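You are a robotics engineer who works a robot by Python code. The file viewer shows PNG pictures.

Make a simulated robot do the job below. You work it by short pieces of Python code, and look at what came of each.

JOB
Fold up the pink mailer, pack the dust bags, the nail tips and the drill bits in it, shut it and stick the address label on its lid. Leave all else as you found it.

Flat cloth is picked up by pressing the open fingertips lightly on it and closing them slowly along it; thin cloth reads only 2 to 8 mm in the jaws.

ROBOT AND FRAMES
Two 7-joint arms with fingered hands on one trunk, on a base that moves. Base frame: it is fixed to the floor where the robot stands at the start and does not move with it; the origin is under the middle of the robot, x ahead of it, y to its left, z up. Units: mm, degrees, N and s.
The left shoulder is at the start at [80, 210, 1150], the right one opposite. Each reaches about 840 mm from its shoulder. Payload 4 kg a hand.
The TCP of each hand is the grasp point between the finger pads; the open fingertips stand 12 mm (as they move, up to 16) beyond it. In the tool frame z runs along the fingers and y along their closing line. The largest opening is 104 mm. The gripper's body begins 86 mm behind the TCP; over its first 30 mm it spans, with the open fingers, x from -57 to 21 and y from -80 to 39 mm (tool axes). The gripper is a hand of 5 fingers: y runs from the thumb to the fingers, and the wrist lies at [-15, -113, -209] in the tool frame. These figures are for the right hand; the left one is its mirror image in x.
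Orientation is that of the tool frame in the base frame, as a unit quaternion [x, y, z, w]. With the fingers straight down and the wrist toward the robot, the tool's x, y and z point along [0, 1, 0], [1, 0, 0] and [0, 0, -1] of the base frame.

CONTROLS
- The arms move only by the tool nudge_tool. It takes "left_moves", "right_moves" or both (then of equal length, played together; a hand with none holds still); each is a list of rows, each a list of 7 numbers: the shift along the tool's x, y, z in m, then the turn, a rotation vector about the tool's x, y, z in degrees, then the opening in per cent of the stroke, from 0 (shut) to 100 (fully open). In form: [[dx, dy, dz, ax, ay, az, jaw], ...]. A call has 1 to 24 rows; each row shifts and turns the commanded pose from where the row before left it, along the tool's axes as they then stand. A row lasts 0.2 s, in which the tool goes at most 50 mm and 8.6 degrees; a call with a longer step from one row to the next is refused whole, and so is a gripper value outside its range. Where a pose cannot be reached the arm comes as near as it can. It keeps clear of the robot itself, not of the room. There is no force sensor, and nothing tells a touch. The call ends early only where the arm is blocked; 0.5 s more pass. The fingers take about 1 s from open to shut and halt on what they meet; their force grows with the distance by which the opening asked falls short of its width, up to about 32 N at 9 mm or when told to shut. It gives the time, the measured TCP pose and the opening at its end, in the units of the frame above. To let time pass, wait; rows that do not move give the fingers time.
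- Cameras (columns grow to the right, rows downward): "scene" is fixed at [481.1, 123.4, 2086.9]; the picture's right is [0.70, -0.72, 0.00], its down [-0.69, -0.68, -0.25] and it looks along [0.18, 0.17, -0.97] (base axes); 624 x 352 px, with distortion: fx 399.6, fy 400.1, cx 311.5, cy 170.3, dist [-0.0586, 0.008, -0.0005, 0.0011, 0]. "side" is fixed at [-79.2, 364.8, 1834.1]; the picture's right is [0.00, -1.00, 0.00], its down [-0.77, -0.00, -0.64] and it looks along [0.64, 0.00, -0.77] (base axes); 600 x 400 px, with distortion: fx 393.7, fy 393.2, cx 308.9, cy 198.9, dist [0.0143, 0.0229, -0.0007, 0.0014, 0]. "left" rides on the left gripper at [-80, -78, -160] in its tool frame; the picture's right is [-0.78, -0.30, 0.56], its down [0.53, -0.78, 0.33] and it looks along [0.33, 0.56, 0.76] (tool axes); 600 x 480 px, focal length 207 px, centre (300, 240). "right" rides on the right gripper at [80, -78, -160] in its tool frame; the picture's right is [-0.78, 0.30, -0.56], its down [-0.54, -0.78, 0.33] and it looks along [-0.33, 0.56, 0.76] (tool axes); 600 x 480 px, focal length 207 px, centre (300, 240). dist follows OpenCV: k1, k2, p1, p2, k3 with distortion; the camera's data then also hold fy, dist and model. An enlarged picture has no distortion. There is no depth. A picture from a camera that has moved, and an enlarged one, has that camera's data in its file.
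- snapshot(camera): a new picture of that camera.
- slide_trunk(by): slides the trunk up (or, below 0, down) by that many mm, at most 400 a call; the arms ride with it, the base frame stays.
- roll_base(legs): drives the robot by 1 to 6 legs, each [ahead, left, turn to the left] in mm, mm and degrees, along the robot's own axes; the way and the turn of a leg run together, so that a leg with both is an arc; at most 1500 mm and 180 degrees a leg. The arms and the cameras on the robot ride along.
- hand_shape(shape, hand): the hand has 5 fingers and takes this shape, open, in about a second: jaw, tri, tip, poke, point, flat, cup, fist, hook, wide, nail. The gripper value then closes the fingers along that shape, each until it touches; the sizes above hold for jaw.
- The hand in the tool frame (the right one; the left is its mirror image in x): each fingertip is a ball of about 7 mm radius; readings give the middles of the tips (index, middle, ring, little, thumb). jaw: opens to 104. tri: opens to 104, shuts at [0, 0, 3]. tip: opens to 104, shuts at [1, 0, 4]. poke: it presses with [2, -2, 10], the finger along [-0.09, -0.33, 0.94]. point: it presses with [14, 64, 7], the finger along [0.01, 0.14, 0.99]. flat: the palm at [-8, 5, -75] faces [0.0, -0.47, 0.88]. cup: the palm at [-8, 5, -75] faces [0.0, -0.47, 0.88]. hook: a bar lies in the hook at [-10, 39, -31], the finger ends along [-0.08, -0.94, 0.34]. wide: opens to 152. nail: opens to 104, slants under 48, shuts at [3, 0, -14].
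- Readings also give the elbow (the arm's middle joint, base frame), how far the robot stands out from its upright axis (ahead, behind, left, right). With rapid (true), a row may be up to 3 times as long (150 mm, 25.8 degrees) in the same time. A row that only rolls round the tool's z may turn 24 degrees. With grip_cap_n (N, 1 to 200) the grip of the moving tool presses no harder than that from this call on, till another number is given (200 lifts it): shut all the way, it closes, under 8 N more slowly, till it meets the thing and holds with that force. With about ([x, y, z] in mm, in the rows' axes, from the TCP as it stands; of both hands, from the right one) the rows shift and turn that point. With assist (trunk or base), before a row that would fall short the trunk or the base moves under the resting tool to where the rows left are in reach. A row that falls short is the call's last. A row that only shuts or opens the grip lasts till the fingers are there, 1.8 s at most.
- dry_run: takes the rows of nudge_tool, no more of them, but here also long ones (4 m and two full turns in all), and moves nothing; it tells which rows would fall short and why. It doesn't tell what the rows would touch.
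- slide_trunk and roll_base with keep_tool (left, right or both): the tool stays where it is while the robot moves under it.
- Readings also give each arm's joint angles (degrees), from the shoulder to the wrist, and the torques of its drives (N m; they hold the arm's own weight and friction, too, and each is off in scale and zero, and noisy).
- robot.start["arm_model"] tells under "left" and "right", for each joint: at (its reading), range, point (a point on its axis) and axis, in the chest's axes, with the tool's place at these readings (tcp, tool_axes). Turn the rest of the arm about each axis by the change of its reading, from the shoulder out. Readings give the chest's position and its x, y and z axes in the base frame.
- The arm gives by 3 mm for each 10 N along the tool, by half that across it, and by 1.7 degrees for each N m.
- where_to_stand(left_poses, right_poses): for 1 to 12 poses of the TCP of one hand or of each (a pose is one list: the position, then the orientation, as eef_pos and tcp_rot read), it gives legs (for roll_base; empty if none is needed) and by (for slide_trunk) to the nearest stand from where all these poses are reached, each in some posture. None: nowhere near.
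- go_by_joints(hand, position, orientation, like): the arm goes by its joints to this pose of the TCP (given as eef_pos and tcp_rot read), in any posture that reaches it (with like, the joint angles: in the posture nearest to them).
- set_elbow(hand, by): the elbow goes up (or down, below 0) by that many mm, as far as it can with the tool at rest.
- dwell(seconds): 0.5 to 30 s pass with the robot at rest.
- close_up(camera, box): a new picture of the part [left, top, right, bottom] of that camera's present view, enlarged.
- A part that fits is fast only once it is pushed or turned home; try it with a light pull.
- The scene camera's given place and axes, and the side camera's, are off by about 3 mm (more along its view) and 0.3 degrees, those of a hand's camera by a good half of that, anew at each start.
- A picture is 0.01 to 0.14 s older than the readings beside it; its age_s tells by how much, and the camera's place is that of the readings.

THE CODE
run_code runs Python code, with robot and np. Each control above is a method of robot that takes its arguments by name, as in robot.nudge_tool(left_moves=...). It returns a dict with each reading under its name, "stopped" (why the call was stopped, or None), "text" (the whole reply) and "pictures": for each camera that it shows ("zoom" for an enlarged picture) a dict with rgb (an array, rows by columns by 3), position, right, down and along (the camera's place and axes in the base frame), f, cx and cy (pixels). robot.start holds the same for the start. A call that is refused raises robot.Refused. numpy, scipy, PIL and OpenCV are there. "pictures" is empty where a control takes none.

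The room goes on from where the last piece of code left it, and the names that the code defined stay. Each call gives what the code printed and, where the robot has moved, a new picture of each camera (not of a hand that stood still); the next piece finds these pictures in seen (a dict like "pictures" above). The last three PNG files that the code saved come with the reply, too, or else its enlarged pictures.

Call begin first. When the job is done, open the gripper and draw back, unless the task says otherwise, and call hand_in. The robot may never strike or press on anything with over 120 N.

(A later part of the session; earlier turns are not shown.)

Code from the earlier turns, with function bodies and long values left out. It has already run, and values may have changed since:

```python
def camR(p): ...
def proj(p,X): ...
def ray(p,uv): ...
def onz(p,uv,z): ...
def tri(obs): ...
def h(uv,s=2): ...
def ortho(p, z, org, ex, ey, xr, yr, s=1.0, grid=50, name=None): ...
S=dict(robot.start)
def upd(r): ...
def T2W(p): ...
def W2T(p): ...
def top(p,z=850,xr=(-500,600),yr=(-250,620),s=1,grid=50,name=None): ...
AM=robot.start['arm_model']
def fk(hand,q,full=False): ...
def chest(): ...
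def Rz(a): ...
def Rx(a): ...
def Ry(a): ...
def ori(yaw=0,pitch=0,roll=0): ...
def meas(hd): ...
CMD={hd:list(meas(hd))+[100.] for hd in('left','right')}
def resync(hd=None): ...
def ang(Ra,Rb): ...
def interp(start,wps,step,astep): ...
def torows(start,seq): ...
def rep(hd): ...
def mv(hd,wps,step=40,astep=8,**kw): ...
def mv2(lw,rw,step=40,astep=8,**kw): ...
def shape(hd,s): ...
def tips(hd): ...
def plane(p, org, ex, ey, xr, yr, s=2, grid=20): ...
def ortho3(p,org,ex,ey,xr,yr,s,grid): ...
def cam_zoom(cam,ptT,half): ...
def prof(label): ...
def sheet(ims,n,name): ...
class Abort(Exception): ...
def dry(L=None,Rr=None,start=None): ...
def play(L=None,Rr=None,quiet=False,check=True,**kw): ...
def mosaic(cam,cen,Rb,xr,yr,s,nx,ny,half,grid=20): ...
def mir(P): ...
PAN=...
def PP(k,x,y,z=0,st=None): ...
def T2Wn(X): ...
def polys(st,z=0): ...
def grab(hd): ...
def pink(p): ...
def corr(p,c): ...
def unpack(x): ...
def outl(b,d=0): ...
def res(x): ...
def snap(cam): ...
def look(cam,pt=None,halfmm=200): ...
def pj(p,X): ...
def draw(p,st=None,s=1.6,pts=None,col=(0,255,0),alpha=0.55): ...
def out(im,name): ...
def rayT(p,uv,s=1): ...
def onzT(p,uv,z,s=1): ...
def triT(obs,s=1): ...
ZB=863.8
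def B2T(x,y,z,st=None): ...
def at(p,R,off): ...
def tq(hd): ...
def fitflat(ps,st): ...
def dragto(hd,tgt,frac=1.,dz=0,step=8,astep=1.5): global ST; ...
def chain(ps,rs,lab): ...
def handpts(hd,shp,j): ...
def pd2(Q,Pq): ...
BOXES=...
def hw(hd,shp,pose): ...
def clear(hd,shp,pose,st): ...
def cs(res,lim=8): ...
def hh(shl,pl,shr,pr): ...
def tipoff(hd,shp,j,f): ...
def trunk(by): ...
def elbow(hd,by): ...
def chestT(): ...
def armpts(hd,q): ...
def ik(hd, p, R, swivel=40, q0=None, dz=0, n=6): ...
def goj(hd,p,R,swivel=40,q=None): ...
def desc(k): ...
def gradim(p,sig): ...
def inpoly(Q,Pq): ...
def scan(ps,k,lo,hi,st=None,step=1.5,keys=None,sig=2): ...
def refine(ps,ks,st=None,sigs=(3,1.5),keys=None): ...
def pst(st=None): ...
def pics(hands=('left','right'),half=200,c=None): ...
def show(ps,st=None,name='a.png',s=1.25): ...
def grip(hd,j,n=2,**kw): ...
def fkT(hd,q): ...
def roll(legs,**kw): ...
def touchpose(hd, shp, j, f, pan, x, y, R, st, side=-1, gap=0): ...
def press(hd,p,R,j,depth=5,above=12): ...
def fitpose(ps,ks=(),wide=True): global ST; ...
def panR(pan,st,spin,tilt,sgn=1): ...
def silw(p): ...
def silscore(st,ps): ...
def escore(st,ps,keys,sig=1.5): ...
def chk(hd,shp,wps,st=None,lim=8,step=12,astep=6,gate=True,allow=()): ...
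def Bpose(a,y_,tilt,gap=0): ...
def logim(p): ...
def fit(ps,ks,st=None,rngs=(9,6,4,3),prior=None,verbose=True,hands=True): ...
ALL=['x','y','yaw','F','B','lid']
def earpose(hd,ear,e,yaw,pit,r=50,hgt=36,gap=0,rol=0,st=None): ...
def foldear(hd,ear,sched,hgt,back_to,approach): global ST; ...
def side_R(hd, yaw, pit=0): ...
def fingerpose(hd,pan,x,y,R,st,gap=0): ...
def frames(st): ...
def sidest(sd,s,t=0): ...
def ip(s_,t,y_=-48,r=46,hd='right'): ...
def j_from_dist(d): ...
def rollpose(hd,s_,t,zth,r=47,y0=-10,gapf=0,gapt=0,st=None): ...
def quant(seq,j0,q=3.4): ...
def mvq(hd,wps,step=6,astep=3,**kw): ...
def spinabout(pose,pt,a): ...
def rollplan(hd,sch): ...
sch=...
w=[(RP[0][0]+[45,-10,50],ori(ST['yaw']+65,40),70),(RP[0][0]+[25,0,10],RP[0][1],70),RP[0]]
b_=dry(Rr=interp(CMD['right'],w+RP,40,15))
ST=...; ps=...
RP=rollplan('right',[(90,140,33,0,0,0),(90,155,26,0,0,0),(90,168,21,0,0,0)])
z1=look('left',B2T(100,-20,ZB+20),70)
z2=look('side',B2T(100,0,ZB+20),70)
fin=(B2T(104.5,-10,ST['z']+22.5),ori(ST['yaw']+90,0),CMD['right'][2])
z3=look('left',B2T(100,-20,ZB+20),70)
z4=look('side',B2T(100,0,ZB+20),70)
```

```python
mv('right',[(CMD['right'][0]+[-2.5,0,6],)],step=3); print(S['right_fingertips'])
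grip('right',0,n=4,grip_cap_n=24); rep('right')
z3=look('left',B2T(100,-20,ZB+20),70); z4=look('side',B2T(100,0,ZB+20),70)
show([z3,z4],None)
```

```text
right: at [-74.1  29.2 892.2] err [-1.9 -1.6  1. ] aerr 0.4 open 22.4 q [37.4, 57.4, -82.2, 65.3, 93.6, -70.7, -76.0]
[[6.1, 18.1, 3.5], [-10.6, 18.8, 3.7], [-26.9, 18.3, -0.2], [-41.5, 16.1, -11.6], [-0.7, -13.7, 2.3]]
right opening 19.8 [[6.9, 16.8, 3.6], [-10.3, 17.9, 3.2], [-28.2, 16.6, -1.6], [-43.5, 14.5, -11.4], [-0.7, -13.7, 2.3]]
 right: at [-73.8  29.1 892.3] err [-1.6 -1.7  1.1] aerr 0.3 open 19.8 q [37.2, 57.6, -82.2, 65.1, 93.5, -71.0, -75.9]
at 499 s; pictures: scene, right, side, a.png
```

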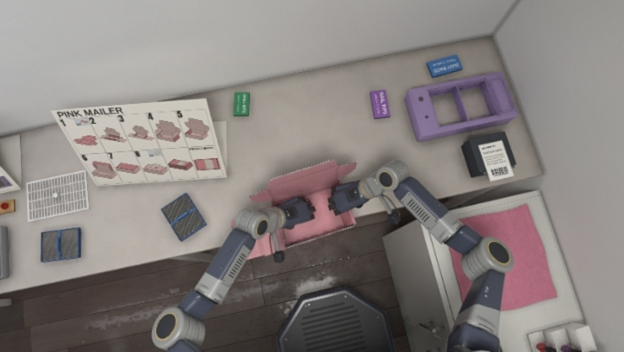

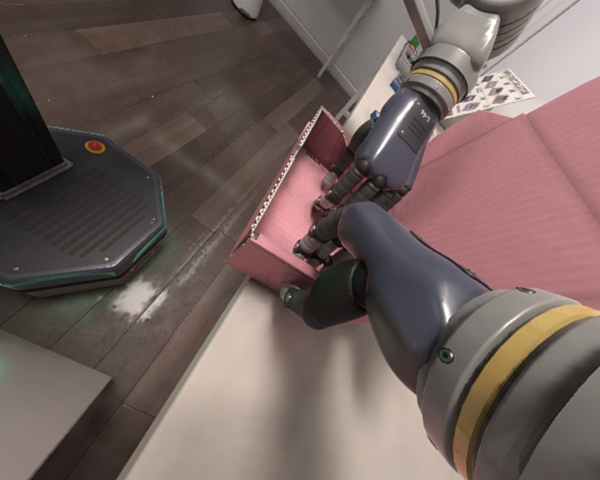

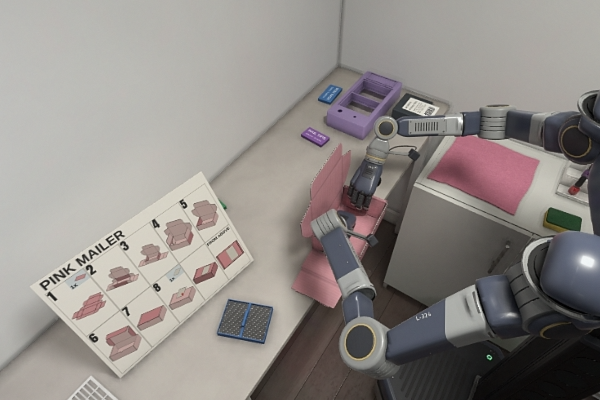

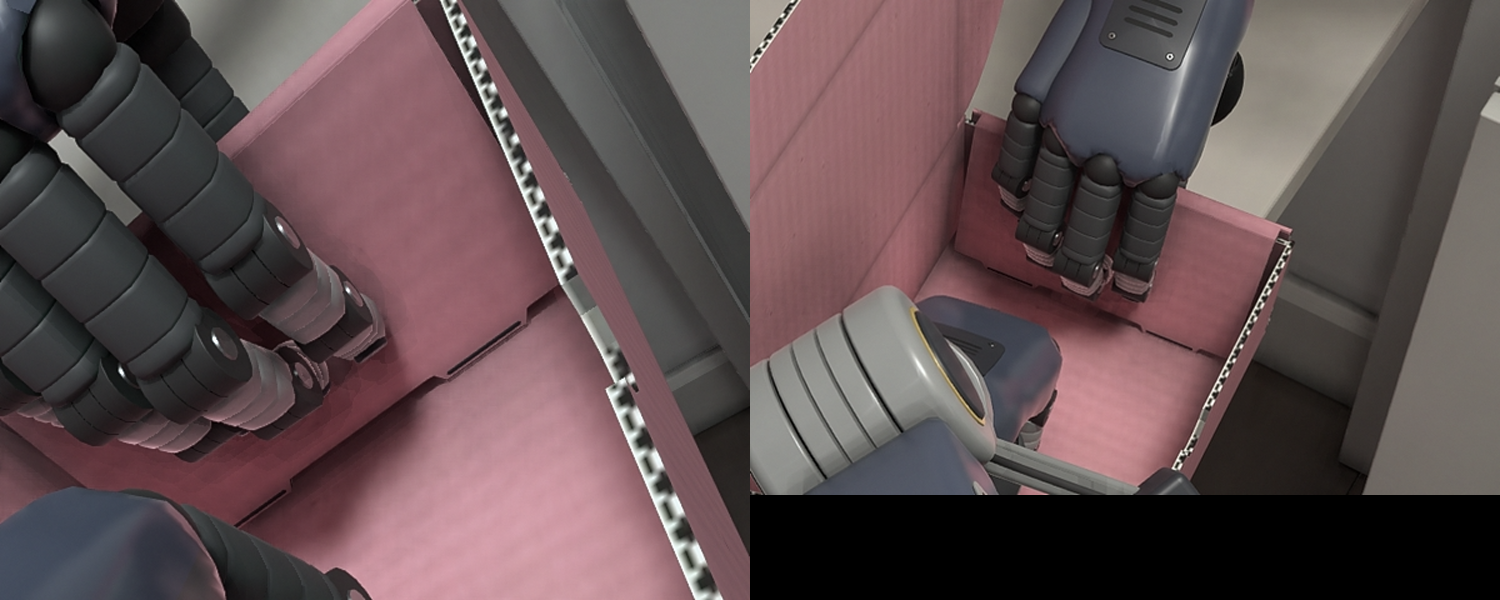

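```python
p0=CMD['right'][0].copy()
for pit in(5,10):
    mv('right',[(p0+[0,0,1],ori(ST['yaw']+90,pit),0)],astep=1.5,grip_cap_n=32); grip('right',0,n=2); print(tips('right')[[0,1,4]]-B2T(104.5,-10,ST['z']))
    if S['right_opening']<11: break
z3=look('left',B2T(100,-20,ZB+20),70); z4=look('side',B2T(100,0,ZB+20),70)
show([z3,z4],None)
```

```text
right: at [-69.9  27.9 889.6] err [ 2.3 -2.9 -2.6] aerr 0.5 open 12.0 q [38.6, 55.6, -80.1, 63.2, 96.4, -72.0, -80.5]
right opening 11.4 [[2.4, 10.5, 2.5], [-10.8, 11.2, 1.8], [-27.2, 12.8, -1.4], [-43.9, 12.2, -12.3], [-1.0, -8.3, 0.0]]
[[-10.6  -6.4  25.3]
 [-12.5   6.6  26. ]
 [  7.9  -1.3  26.3]]
 right: at [-71.5  30.3 891.2] err [ 0.6 -0.5 -1. ] aerr 0.6 open 11.0 q [39.1, 53.8, -77.7, 60.4, 99.7, -73.8, -85.7]
right opening 11.1 [[8.4, 10.1, 3.1], [-10.8, 11.2, 1.8], [-27.1, 11.2, -0.6], [-43.2, 12.5, -13.1], [-0.1, -7.7, 1.5]]
[[-11.5  -9.5  27.4]
 [-14.3   9.5  28.8]
 [  5.4   0.7  26. ]]
at 505 s; pictures: scene, right, side, a.png
```

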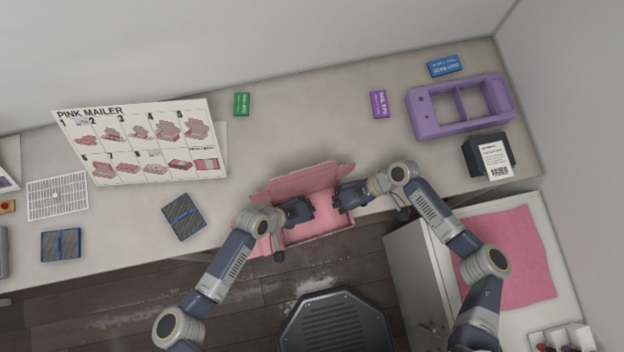

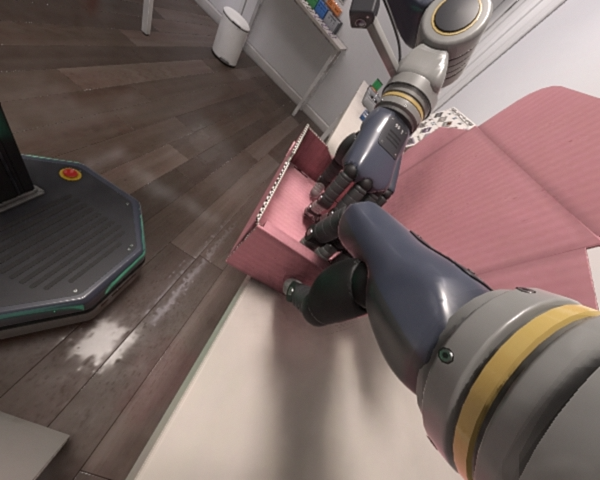

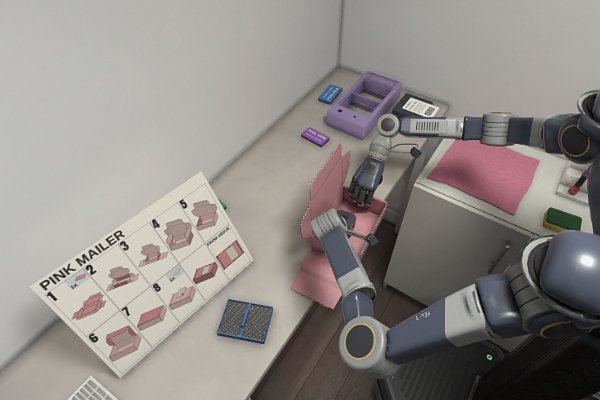

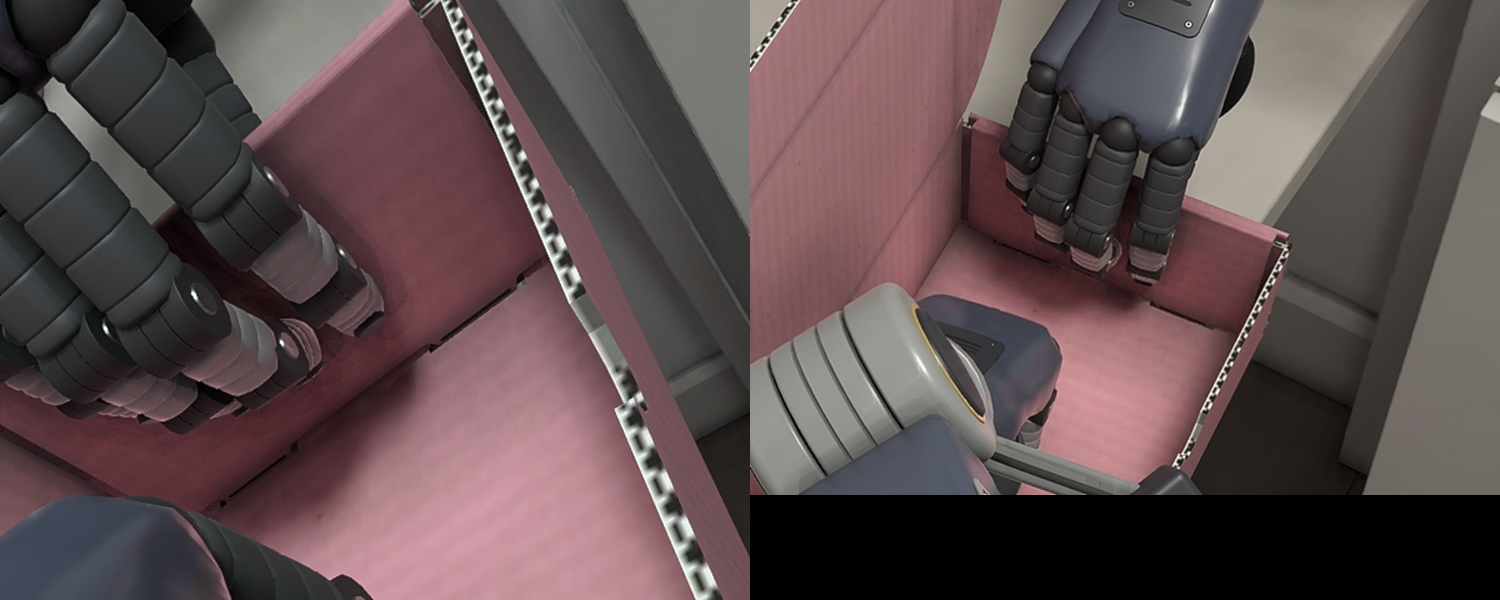

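```python
mv('right',[(p0+[1,0,-2],ori(ST['yaw']+90,0),0)],astep=2); print(S['right_fingertips'])
z1=look('left',B2T(100,-20,ZB+20),60); z2=look('side',B2T(100,0,ZB+20),70)
mv('right',[(p0+[0,0,0],None,18,2)],quiet=True); grip('right',36,n=3)
z3=look('left',B2T(100,-20,ZB+20),60); z4=look('side',B2T(100,0,ZB+20),70)
show([z1,z2,z3,z4],None)
```

```text
right: at [-70.   29.6 891.2] err [ 1.2 -1.2  2. ] aerr 0.3 open 10.4 q [37.5, 57.7, -82.5, 65.2, 93.6, -70.6, -76.1]
[[7.1, 8.6, 3.9], [-10.3, 10.3, 2.2], [-27.6, 10.4, -2.7], [-43.5, 9.8, -11.2], [-0.1, -9.7, 0.7]]
right opening 36.2 [[5.9, 26.3, 3.7], [-11.8, 25.3, 3.9], [-27.6, 26.4, 0.2], [-41.8, 28.1, -11.6], [-0.2, -28.0, 2.2]]
at 509 s; pictures: scene, right, side, a.png
```

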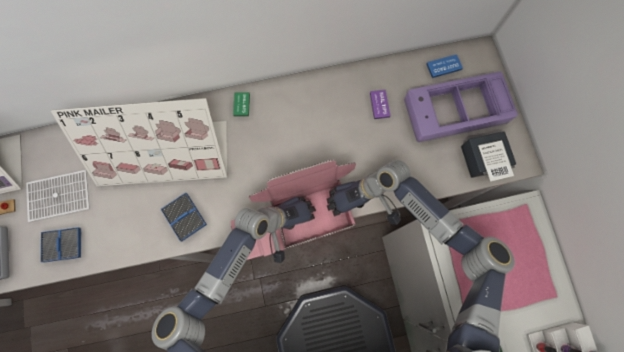

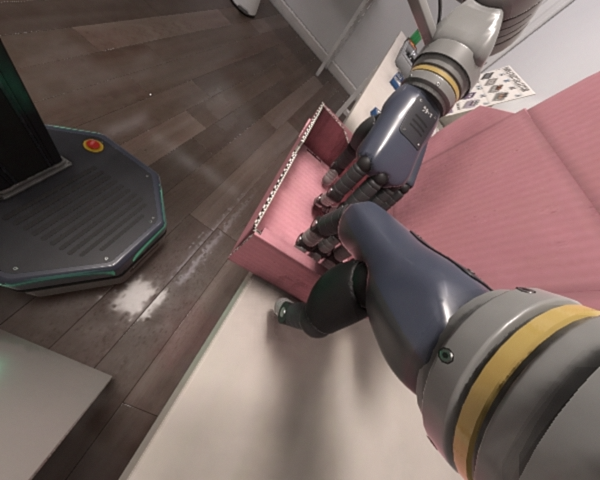

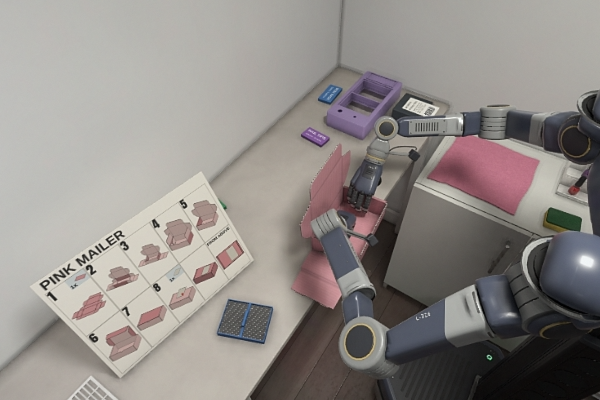

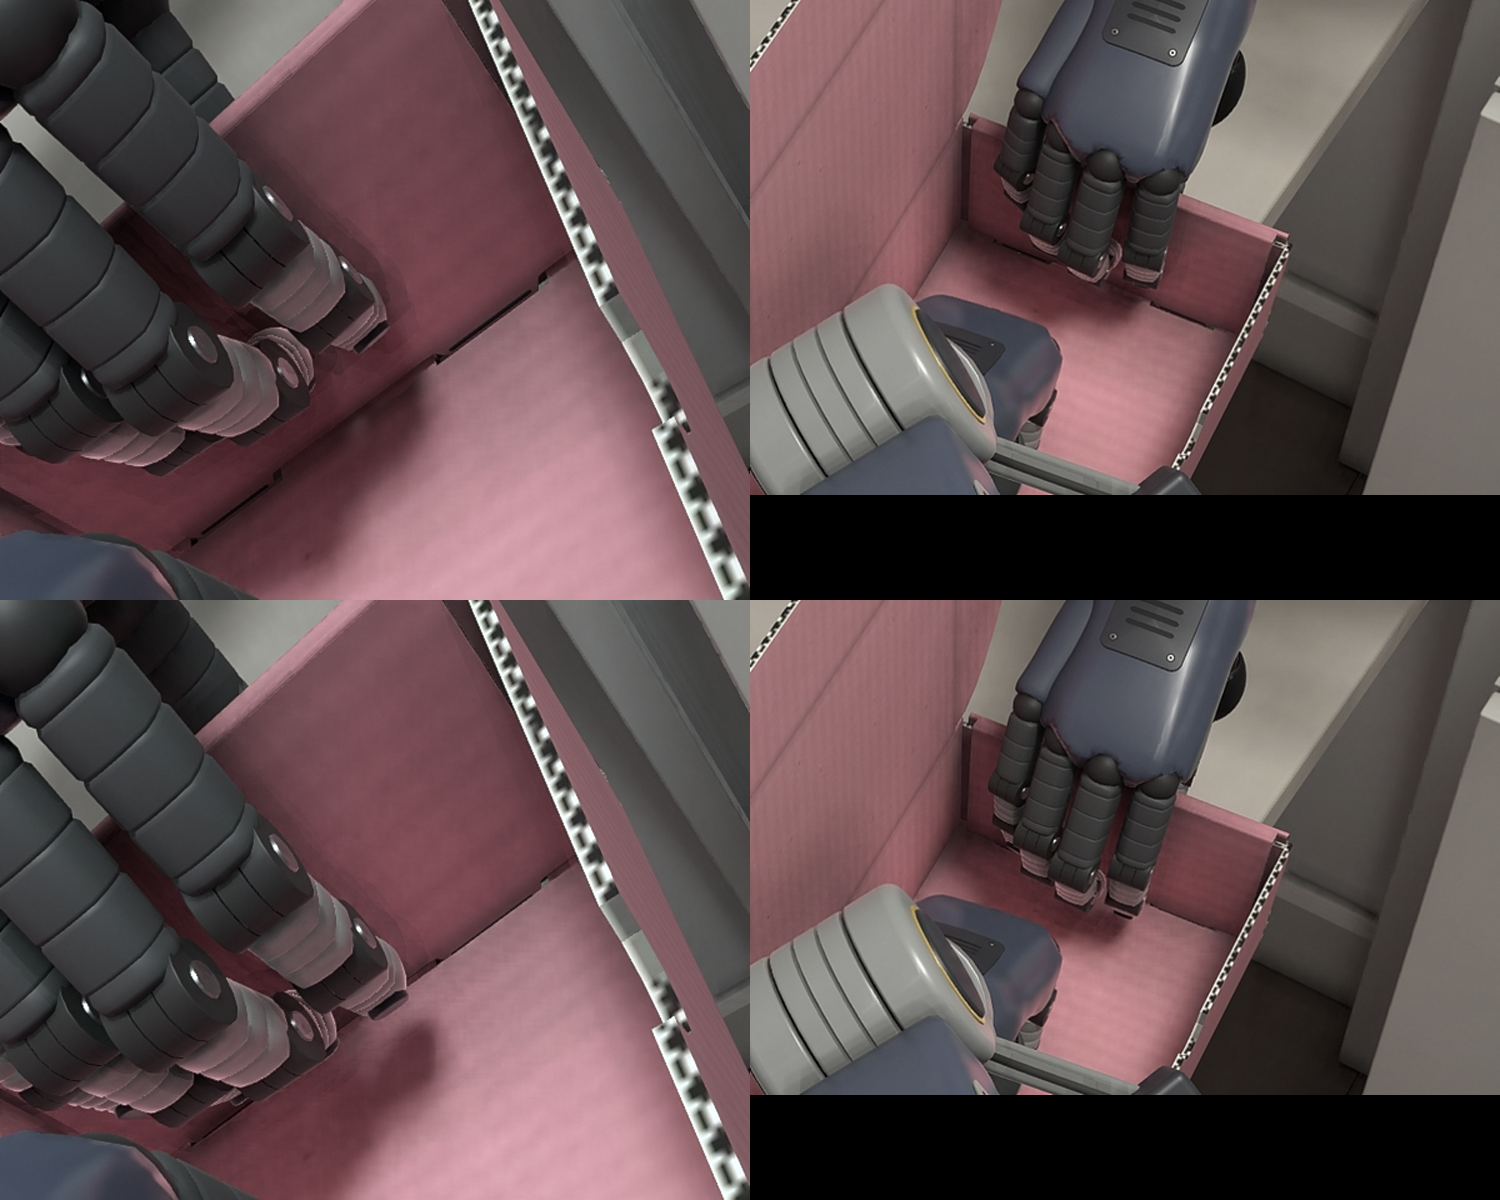

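```python
import inspect, time
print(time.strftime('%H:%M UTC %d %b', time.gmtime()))
ST.update(sR=90,tR=180,eFR=90,eBR=90)
print(ST)
rep()
names=[k for k,v in globals().items() if callable(v) and getattr(v,'__module__',None) in ('__main__',None,'builtins') and hasattr(v,'__code__')]
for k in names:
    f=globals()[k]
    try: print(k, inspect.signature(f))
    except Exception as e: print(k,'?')
print(PAN)
print(BOXES)
```

```text
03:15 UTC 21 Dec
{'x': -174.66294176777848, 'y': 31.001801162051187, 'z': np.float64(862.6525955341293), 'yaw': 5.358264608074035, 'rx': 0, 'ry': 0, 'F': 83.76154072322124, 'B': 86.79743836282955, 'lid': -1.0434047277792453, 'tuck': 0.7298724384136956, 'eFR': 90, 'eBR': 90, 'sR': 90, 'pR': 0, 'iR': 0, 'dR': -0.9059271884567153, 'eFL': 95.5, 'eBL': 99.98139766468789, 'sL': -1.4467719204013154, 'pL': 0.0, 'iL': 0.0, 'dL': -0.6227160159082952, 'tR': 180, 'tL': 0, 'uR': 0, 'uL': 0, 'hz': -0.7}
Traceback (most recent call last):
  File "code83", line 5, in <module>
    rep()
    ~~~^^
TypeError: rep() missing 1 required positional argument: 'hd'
at 509 s; pictures: none, as the robot has not moved
```

```python
names=[k for k,v in globals().items() if callable(v) and hasattr(v,'__code__') and v.__code__.co_filename.startswith('code')]
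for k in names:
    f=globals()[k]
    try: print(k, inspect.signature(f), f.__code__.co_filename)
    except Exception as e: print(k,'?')
print(PAN)
print(BOXES)
rep('left'); rep('right')
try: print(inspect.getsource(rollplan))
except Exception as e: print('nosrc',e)
```

```text
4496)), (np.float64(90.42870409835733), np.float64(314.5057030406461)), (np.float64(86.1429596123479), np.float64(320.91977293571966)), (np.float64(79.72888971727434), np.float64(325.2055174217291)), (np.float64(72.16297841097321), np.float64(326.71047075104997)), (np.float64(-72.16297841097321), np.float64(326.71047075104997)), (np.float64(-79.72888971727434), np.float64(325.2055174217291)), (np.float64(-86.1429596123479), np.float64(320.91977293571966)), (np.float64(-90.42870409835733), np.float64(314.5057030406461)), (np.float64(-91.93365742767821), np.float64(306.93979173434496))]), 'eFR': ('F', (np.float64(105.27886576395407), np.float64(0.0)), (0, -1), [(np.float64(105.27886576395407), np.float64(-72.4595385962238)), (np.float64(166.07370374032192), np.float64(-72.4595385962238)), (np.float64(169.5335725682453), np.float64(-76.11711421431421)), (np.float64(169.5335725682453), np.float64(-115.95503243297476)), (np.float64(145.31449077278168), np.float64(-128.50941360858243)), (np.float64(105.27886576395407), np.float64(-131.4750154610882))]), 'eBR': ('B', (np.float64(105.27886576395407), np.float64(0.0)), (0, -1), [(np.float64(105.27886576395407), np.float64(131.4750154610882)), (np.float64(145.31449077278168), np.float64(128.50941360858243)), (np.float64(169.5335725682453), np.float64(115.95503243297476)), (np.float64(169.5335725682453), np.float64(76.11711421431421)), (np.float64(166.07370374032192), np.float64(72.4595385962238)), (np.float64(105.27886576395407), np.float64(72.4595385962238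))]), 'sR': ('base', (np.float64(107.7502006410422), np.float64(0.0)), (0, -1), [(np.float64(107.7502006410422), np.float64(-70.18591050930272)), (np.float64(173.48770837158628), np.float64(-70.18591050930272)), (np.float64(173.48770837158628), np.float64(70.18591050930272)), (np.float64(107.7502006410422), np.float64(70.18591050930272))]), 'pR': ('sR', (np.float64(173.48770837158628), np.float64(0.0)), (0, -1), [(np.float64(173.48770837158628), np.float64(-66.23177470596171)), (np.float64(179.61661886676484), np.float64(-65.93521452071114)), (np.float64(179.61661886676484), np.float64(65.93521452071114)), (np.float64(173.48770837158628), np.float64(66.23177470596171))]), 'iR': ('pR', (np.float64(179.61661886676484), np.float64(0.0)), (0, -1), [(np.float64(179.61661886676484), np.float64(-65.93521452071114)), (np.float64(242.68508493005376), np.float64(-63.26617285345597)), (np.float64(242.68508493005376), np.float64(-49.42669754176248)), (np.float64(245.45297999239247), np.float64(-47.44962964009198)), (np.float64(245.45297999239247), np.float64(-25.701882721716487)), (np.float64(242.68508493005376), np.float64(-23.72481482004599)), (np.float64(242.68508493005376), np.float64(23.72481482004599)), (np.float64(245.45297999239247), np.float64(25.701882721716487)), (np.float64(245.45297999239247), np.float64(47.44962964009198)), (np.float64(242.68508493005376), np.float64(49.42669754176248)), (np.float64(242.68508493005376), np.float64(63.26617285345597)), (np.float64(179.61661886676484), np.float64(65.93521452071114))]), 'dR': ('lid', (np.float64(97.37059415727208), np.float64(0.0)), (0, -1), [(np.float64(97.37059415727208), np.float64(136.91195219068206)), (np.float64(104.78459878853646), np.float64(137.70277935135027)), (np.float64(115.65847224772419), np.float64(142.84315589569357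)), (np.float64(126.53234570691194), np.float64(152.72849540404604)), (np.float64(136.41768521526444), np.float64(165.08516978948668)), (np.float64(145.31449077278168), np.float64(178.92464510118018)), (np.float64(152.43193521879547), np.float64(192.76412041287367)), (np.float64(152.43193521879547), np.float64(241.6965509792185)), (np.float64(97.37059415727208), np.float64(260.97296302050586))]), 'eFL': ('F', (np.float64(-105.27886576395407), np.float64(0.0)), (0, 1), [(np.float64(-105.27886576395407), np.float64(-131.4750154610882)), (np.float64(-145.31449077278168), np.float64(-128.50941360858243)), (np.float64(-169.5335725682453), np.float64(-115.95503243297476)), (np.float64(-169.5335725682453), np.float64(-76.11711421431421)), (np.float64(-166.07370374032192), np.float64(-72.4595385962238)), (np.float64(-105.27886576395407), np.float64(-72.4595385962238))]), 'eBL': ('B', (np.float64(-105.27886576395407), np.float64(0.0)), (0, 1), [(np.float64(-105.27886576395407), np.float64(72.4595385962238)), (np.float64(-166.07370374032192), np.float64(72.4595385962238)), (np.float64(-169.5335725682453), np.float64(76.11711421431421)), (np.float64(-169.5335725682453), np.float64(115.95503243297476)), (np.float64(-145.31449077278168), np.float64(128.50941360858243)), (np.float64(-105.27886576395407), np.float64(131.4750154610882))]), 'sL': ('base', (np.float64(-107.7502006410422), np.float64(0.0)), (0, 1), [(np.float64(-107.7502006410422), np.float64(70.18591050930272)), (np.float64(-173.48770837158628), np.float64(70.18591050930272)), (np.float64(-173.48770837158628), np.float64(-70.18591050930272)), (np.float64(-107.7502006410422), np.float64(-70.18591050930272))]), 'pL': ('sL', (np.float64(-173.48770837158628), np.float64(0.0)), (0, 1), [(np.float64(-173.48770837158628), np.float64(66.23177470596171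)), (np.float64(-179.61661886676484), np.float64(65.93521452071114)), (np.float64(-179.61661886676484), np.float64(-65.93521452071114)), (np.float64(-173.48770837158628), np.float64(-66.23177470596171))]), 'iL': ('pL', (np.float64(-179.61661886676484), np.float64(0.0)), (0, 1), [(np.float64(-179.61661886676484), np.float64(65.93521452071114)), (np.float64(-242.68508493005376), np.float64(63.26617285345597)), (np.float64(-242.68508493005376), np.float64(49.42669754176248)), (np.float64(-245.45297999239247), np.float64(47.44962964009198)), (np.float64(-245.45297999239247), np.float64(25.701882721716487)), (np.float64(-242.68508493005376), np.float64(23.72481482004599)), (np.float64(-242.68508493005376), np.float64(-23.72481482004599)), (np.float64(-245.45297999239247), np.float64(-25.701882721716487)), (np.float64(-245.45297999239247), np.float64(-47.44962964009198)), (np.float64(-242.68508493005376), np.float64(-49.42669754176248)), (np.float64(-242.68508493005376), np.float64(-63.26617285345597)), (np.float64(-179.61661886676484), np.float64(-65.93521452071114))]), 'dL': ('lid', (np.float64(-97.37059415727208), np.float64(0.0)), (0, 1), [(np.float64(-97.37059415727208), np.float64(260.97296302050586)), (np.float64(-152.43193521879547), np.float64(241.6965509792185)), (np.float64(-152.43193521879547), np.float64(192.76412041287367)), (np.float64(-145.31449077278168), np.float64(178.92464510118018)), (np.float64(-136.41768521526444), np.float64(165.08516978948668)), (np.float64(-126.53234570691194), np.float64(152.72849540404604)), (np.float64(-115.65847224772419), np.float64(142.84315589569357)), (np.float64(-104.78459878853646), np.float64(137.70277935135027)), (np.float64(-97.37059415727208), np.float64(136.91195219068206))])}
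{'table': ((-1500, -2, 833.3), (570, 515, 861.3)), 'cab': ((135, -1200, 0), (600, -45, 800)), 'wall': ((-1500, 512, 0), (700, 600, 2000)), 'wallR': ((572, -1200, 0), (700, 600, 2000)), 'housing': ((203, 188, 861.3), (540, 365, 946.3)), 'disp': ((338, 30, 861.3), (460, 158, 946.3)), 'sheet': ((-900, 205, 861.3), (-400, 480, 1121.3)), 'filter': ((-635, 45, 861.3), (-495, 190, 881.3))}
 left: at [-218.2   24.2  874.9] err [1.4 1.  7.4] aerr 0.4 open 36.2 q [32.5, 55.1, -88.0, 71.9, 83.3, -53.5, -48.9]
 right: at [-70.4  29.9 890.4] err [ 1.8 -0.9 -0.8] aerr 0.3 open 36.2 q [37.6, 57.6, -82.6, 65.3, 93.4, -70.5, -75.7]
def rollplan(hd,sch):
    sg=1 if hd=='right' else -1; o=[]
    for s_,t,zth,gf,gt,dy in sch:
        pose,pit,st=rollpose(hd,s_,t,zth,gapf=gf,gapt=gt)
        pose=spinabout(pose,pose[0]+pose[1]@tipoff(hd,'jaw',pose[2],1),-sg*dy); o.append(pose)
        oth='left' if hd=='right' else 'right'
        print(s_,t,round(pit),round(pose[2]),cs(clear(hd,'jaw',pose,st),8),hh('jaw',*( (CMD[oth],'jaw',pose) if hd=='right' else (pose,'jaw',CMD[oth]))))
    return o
at 509 s; pictures: none, as the robot has not moved
```

```python
p,R,j=CMD['right']
mv('right',[(p+[0,0,40],R,j),(p+[0,0,100],R,j)],step=15,grip_cap_n=200)
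p,R,j=CMD['left']
mv('left',[(p+[0,0,20],R,j)],step=7)
mv('left',[(p+[0,0,125],R,j)],step=25)
ps=pics()
ST=fit(ps,ALL+['sR','sL','eFL','eBL'])
show(ps,ST)
```

```text
right: at [-71.4  28.9 990.2] err [ 0.8 -1.9 -1. ] aerr 0.2 open 36.2 q [39.0, 66.3, -77.3, 74.5, 96.8, -78.3, -65.2]
 left: at [-220.2   23.3  888.3] err [-0.6  0.2  0.8] aerr 0.0 open 39.4 q [33.3, 56.2, -87.5, 74.2, 82.8, -55.2, -46.9]
 left: at [-219.7   23.2  993.5] err [-0.2 -0.   1. ] aerr 0.0 open 39.4 q [33.9, 66.8, -82.0, 83.6, 86.9, -63.8, -36.5]
{'x': -176.3, 'y': 30.7, 'yaw': 5.4, 'F': 93.4, 'B': 86.6, 'lid': -0.4, 'sR': 96.4, 'sL': -0.5, 'eFL': 89.7, 'eBL': 98.7} n 850 med 0.46
at 515 s; pictures: scene, right, left, side, a.png
```

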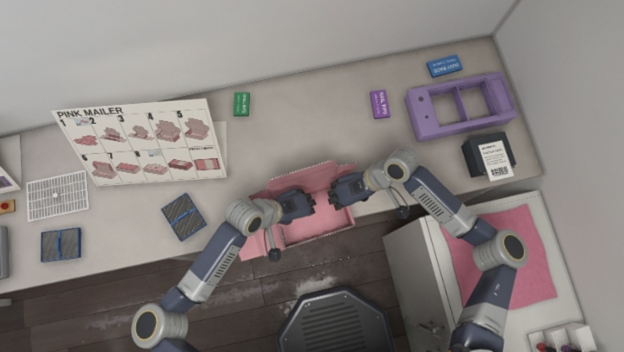

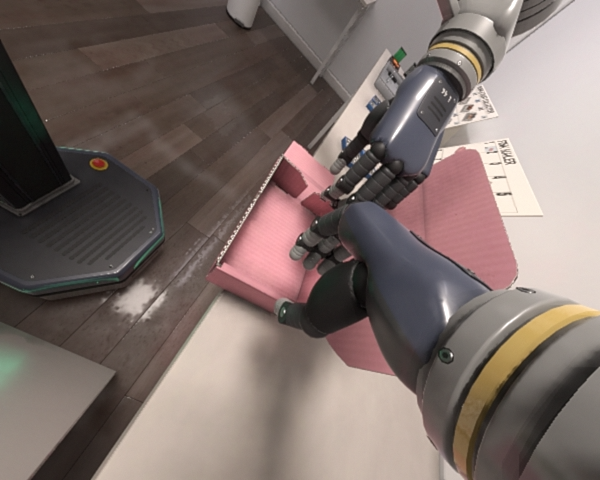

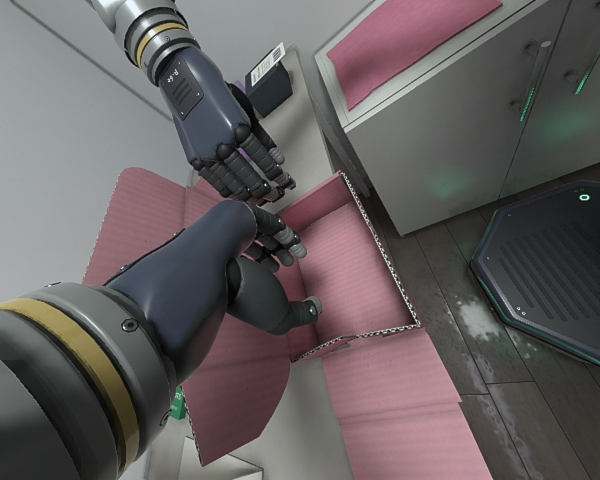

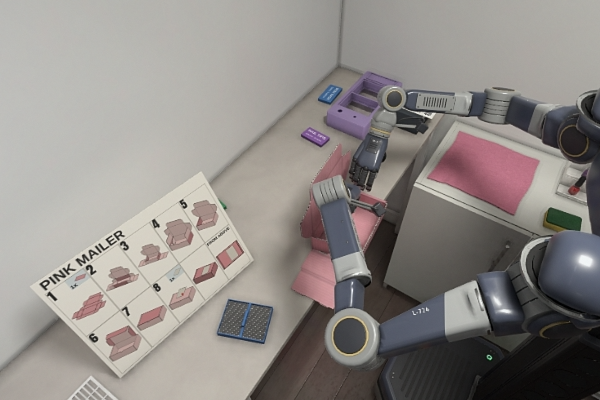

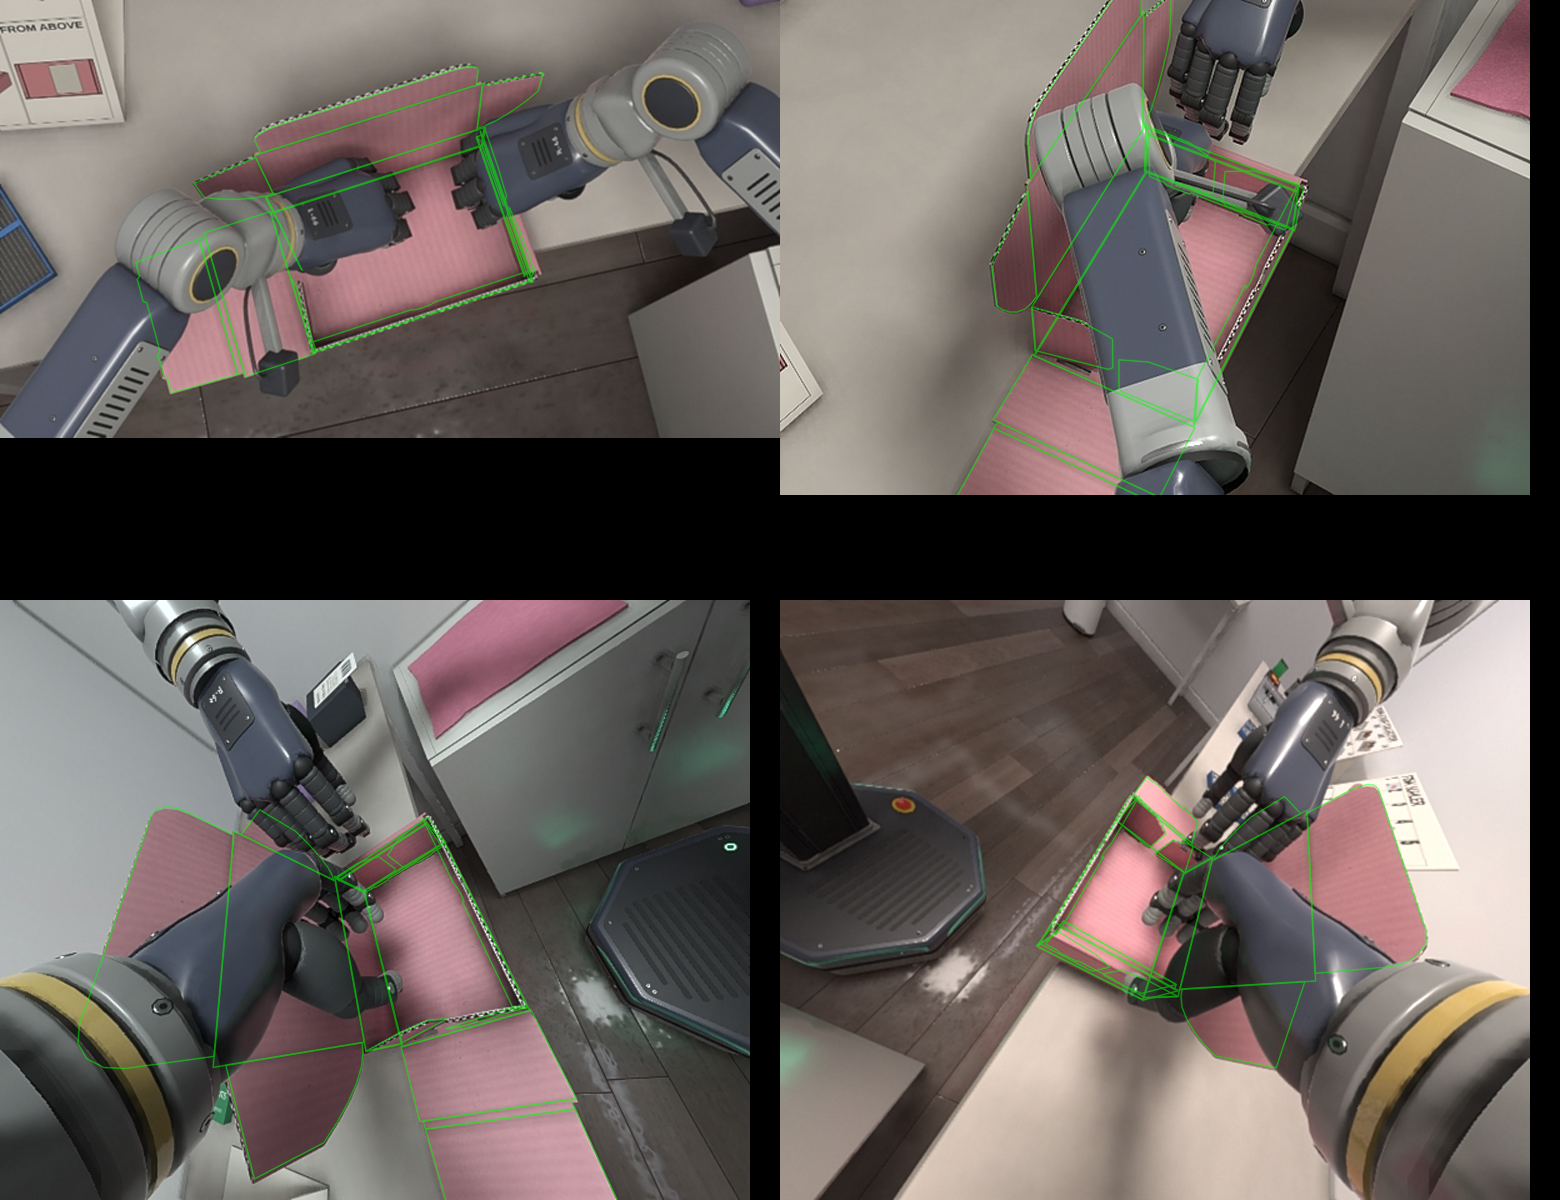

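```python
ST.update(sR=90,F=88,eFL=92)
roll([[-85,0,0]])
rep('left');rep('right')
Rp=ori(ST['yaw']+84)
for x in (10,20,30,44):
    print(x,cs(clear('right','jaw',(B2T(x,-2,874.5),Rp,38),ST),14))
hd='left'
LW=[]
for s_,y,pit in [(-10,-56,0),(0,-56,0),(15,-56,0),(30,-55,3),(45,-54,6),(60,-54,10),(70,-50,14),(84,-48,18)]:
    st=sidest('L',s_); pose=fingerpose(hd,'sL',-(107.8+56),y,side_R(hd,20,pit),st); LW.append(pose)
    print(s_,pose[0].round(),cs(clear(hd,'point',pose,st),10),hh('point',pose,'jaw',(B2T(25,-2,874.5),Rp,38)))
for s_,t in [(86,8),(88,30),(88,55),(88,75),(88,92),(80,62),(68,50),(55,38),(42,28)]:
    pose=ip(s_,t,hd=hd); st=sidest('L',s_,t)
    print(s_,t,pose[0].round(),cs(clear(hd,'point',pose,st),10),hh('point',pose,'jaw',(B2T(25,-2,874.5),Rp,38)))
for sw in (20,40,60):
    for pose in (LW[0],LW[-1],ip(88,92,hd=hd)):
        q,e,s=ik(hd,pose[0],pose[1],sw); print(sw,q.round(),round(e,1),round(s),armpts(hd,q)[1].round())
print(np.array(AM['left']['range']))
```

```text
base [-182.1 -559.6    0. ] 0.4000000000000057
 left: at [-220.3  -61.9  993. ] err [0. 0. 0.] aerr 0.0 open 39.4 q [33.9, 66.8, -82.0, 83.4, 87.0, -63.8, -36.7]
 right: at [-71.2 -54.5 989.4] err [0. 0. 0.] aerr 0.0 open 36.2 q [38.9, 66.3, -77.2, 74.4, 96.8, -78.3, -65.2]
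10 base:-0(index+) table:2(index)
20 base:-0(index+) table:2(index)
30 base:-0(index+) table:2(index)
44 base:-0(index+) table:2(index) iR:8(thumb-) pR:9(thumb-) eFR:13(thumb+) sR:13(thumb+)
-10 [-271.  -56.  831.] sL:-1(index-) pL:1(index-) iL:5(index-) hands 145 middle/index
0 [-273.  -56.  840.] sL:-1(index-) pL:1(index-) iL:6(index-) hands 142 middle/index
15 [-274.  -56.  855.] sL:0(index-) pL:2(index-) iL:7(index-) hands 138 middle/index
30 [-270.  -56.  869.] sL:-0(index-) pL:3(index-) iL:7(index-) hands 132 middle/index
45 [-263.  -55.  882.] sL:-0(index-) pL:3(index-) iL:7(index-) hands 124 middle/index
60 [-253.  -55.  893.] sL:-0(index-) pL:4(index-) iL:8(index-) hands 116 middle/index
70 [-245.  -51.  898.] sL:-0(index-) pL:4(index-) iL:7(index-) F:8(thumb-) eFL:9(thumb-) hands 108 middle/index
84 [-233.  -48.  904.] sL:-0(index-) F:3(thumb-) eFL:4(thumb+) pL:4(index-) iL:8(index-) hands 96 index/index
86 8 [-228.  -47.  967.] iL:-0(index-) hands 95 middle/index
88 30 [-205.  -45.  965.] iL:-0(index-) hands 78 index/index
88 55 [-187.  -43.  954.] iL:-0(index-) hands 60 index/index
88 75 [-176.  -42.  940.] iL:-0(index-) hands 50 index/index
88 92 [-171.  -42.  927.] iL:0(index-) hands 45 index/index
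80 62 [-197.  -44.  954.] iL:-0(index-) hands 69 index/index
68 50 [-228.  -47.  960.] iL:-0(index-) hands 95 middle/index
55 38 [-263.  -50.  955.] iL:-0(index-) hands 118 middle/index
42 28 [-294.  -53.  939.] iL:-0(index-) hands 140 middle/index
20 [ -1.  11. -60.  44.  92.  78.  41.] 0.0 20 [-408. -433.  994.]
20 [ 19.  13. -81.  76. 116.  80.  -1.] 0.0 20 [-431. -425.  998.]
20 [-48.  15.  -7.  70. -71. -80. 168.] 0.1 3 [-348. -437.  996.]
40 [  7.  18. -87.  44. 111.  85.  43.] 0.0 40 [-423. -392. 1005.]
40 [ 19.  25. -97.  76. 131.  90.   6.] 0.0 40 [-454. -363. 1021.]
40 [-47.  15.  -8.  70. -71. -80. 168.] 0.3 3 [-349. -436.  996.]
60 [   6.   25. -104.   44.  129.   92.   46.] 0.0 60 [-424. -350. 1021.]
60 [  18.   29. -101.   76.  137.   93.    9.] 0.1 47 [-457. -343. 1031.]
60 [-46.  15.  -9.  70. -71. -80. 168.] 0.4 3 [-349. -435.  996.]
[[-107.  107.]
 [ -66.  124.]
 [-147.  147.]
 [   2.  147.]
 [-164.  164.]
 [-115.  115.]
 [-172.  172.]]
at 516 s; pictures: scene, right, left, side
```

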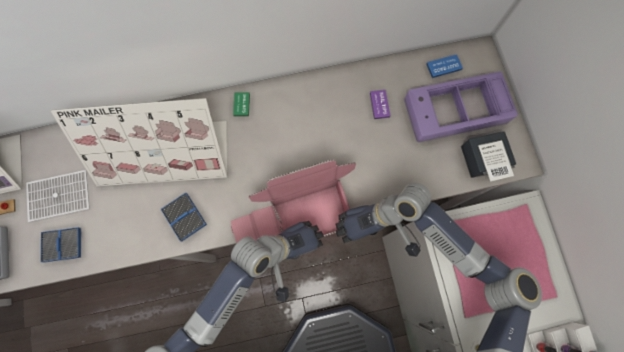

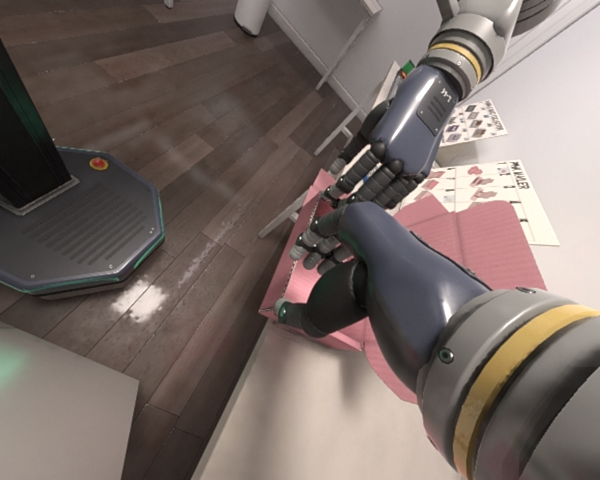

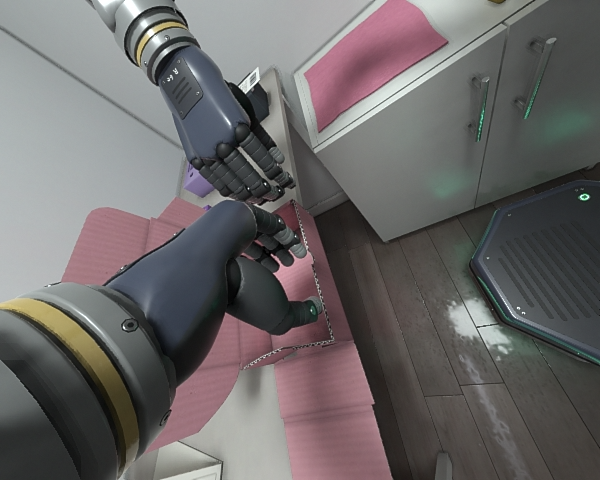

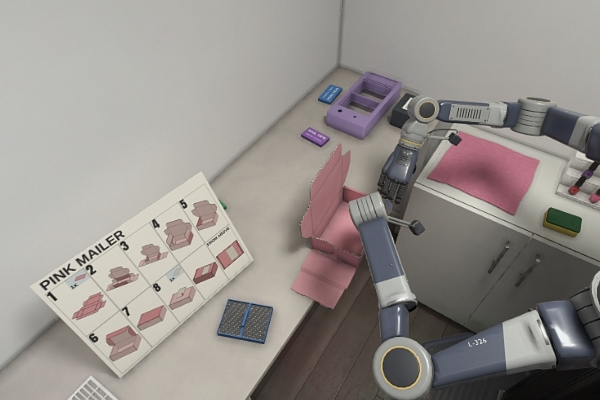

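```python
ps=pics()
ST=fit(ps,ALL+['sL','eFL','eBL']); show(ps,ST)
def jpath(hd,shp,qs,n=12,j=100,st=None):
    q0=np.array(S[hd+'_joint angles'],float); best={}; oth='left' if hd=='right' else 'right'
    for q1 in qs:
        q1=np.array(q1,float)
        for t in np.linspace(0,1,n+1)[1:]:
            q=q0+(q1-q0)*t; p,R=fkT(hd,q)
            for k,v in clear(hd,shp,(p,R,j),st or ST).items():
                if k not in best or v[0]<best[k][0]: best[k]=v
            if abs(t*3-round(t*3))<1e-6: print('  ',p.round(),armpts(hd,q)[1:].round().tolist())
        q0=q1
    print('clear',cs(best,40))
hd='left'
A0=(LW[0][0]+[0,-70,15],LW[0][1],100)
q,e,s=ik(hd,A0[0],A0[1],35,q0=[7,18,-87,44,111,85,43]); print(q.round(),e,s)
qA=q
# via: first back in Cartesian
p,R,j=CMD[hd]
qv,e,s=ik(hd,[-260,-150,993],R,70); print(qv.round(),e,s)
jpath(hd,'point',[qv,qA])
```

```text
{'x': -175.9, 'y': 31.4, 'yaw': 5.5, 'F': 85.7, 'B': 86.8, 'lid': -0.6, 'sL': -0.9, 'eFL': 93.0, 'eBL': 97.9} n 1016 med 0.77
[  31.   16. -118.   57.  113.   96.   39.] 5.435182521500877e-13 34.99999999998594
[ 52.  65. -90. 105.  84. -63. -31.] 2.741800258713962e-13 69.99999999999491
   [-236.  -90.  992.] [[-583.0, -284.0, 1168.0], [-349.0, -98.0, 1202.0]]
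   [-250. -119.  992.] [[-602.0, -305.0, 1166.0], [-363.0, -127.0, 1202.0]]
   [-260. -150.  993.] [[-618.0, -329.0, 1164.0], [-374.0, -157.0, 1202.0]]
   [-121.  -63.  988.] [[-566.0, -334.0, 1095.0], [-327.0, -154.0, 1066.0]]
   [-155.  -12.  918.] [[-509.0, -362.0, 1040.0], [-264.0, -223.0, 932.0]]
   [-271. -126.  846.] [[-454.0, -411.0, 1004.0], [-214.0, -357.0, 831.0]]
clear F:-13(palm+) eFL:-8(index+) base:-8(little-) sL:-1(index+) table:19(index) eBL:32(index+) pL:33(index+) iL:39(index+)
at 516 s; pictures: a.png
```

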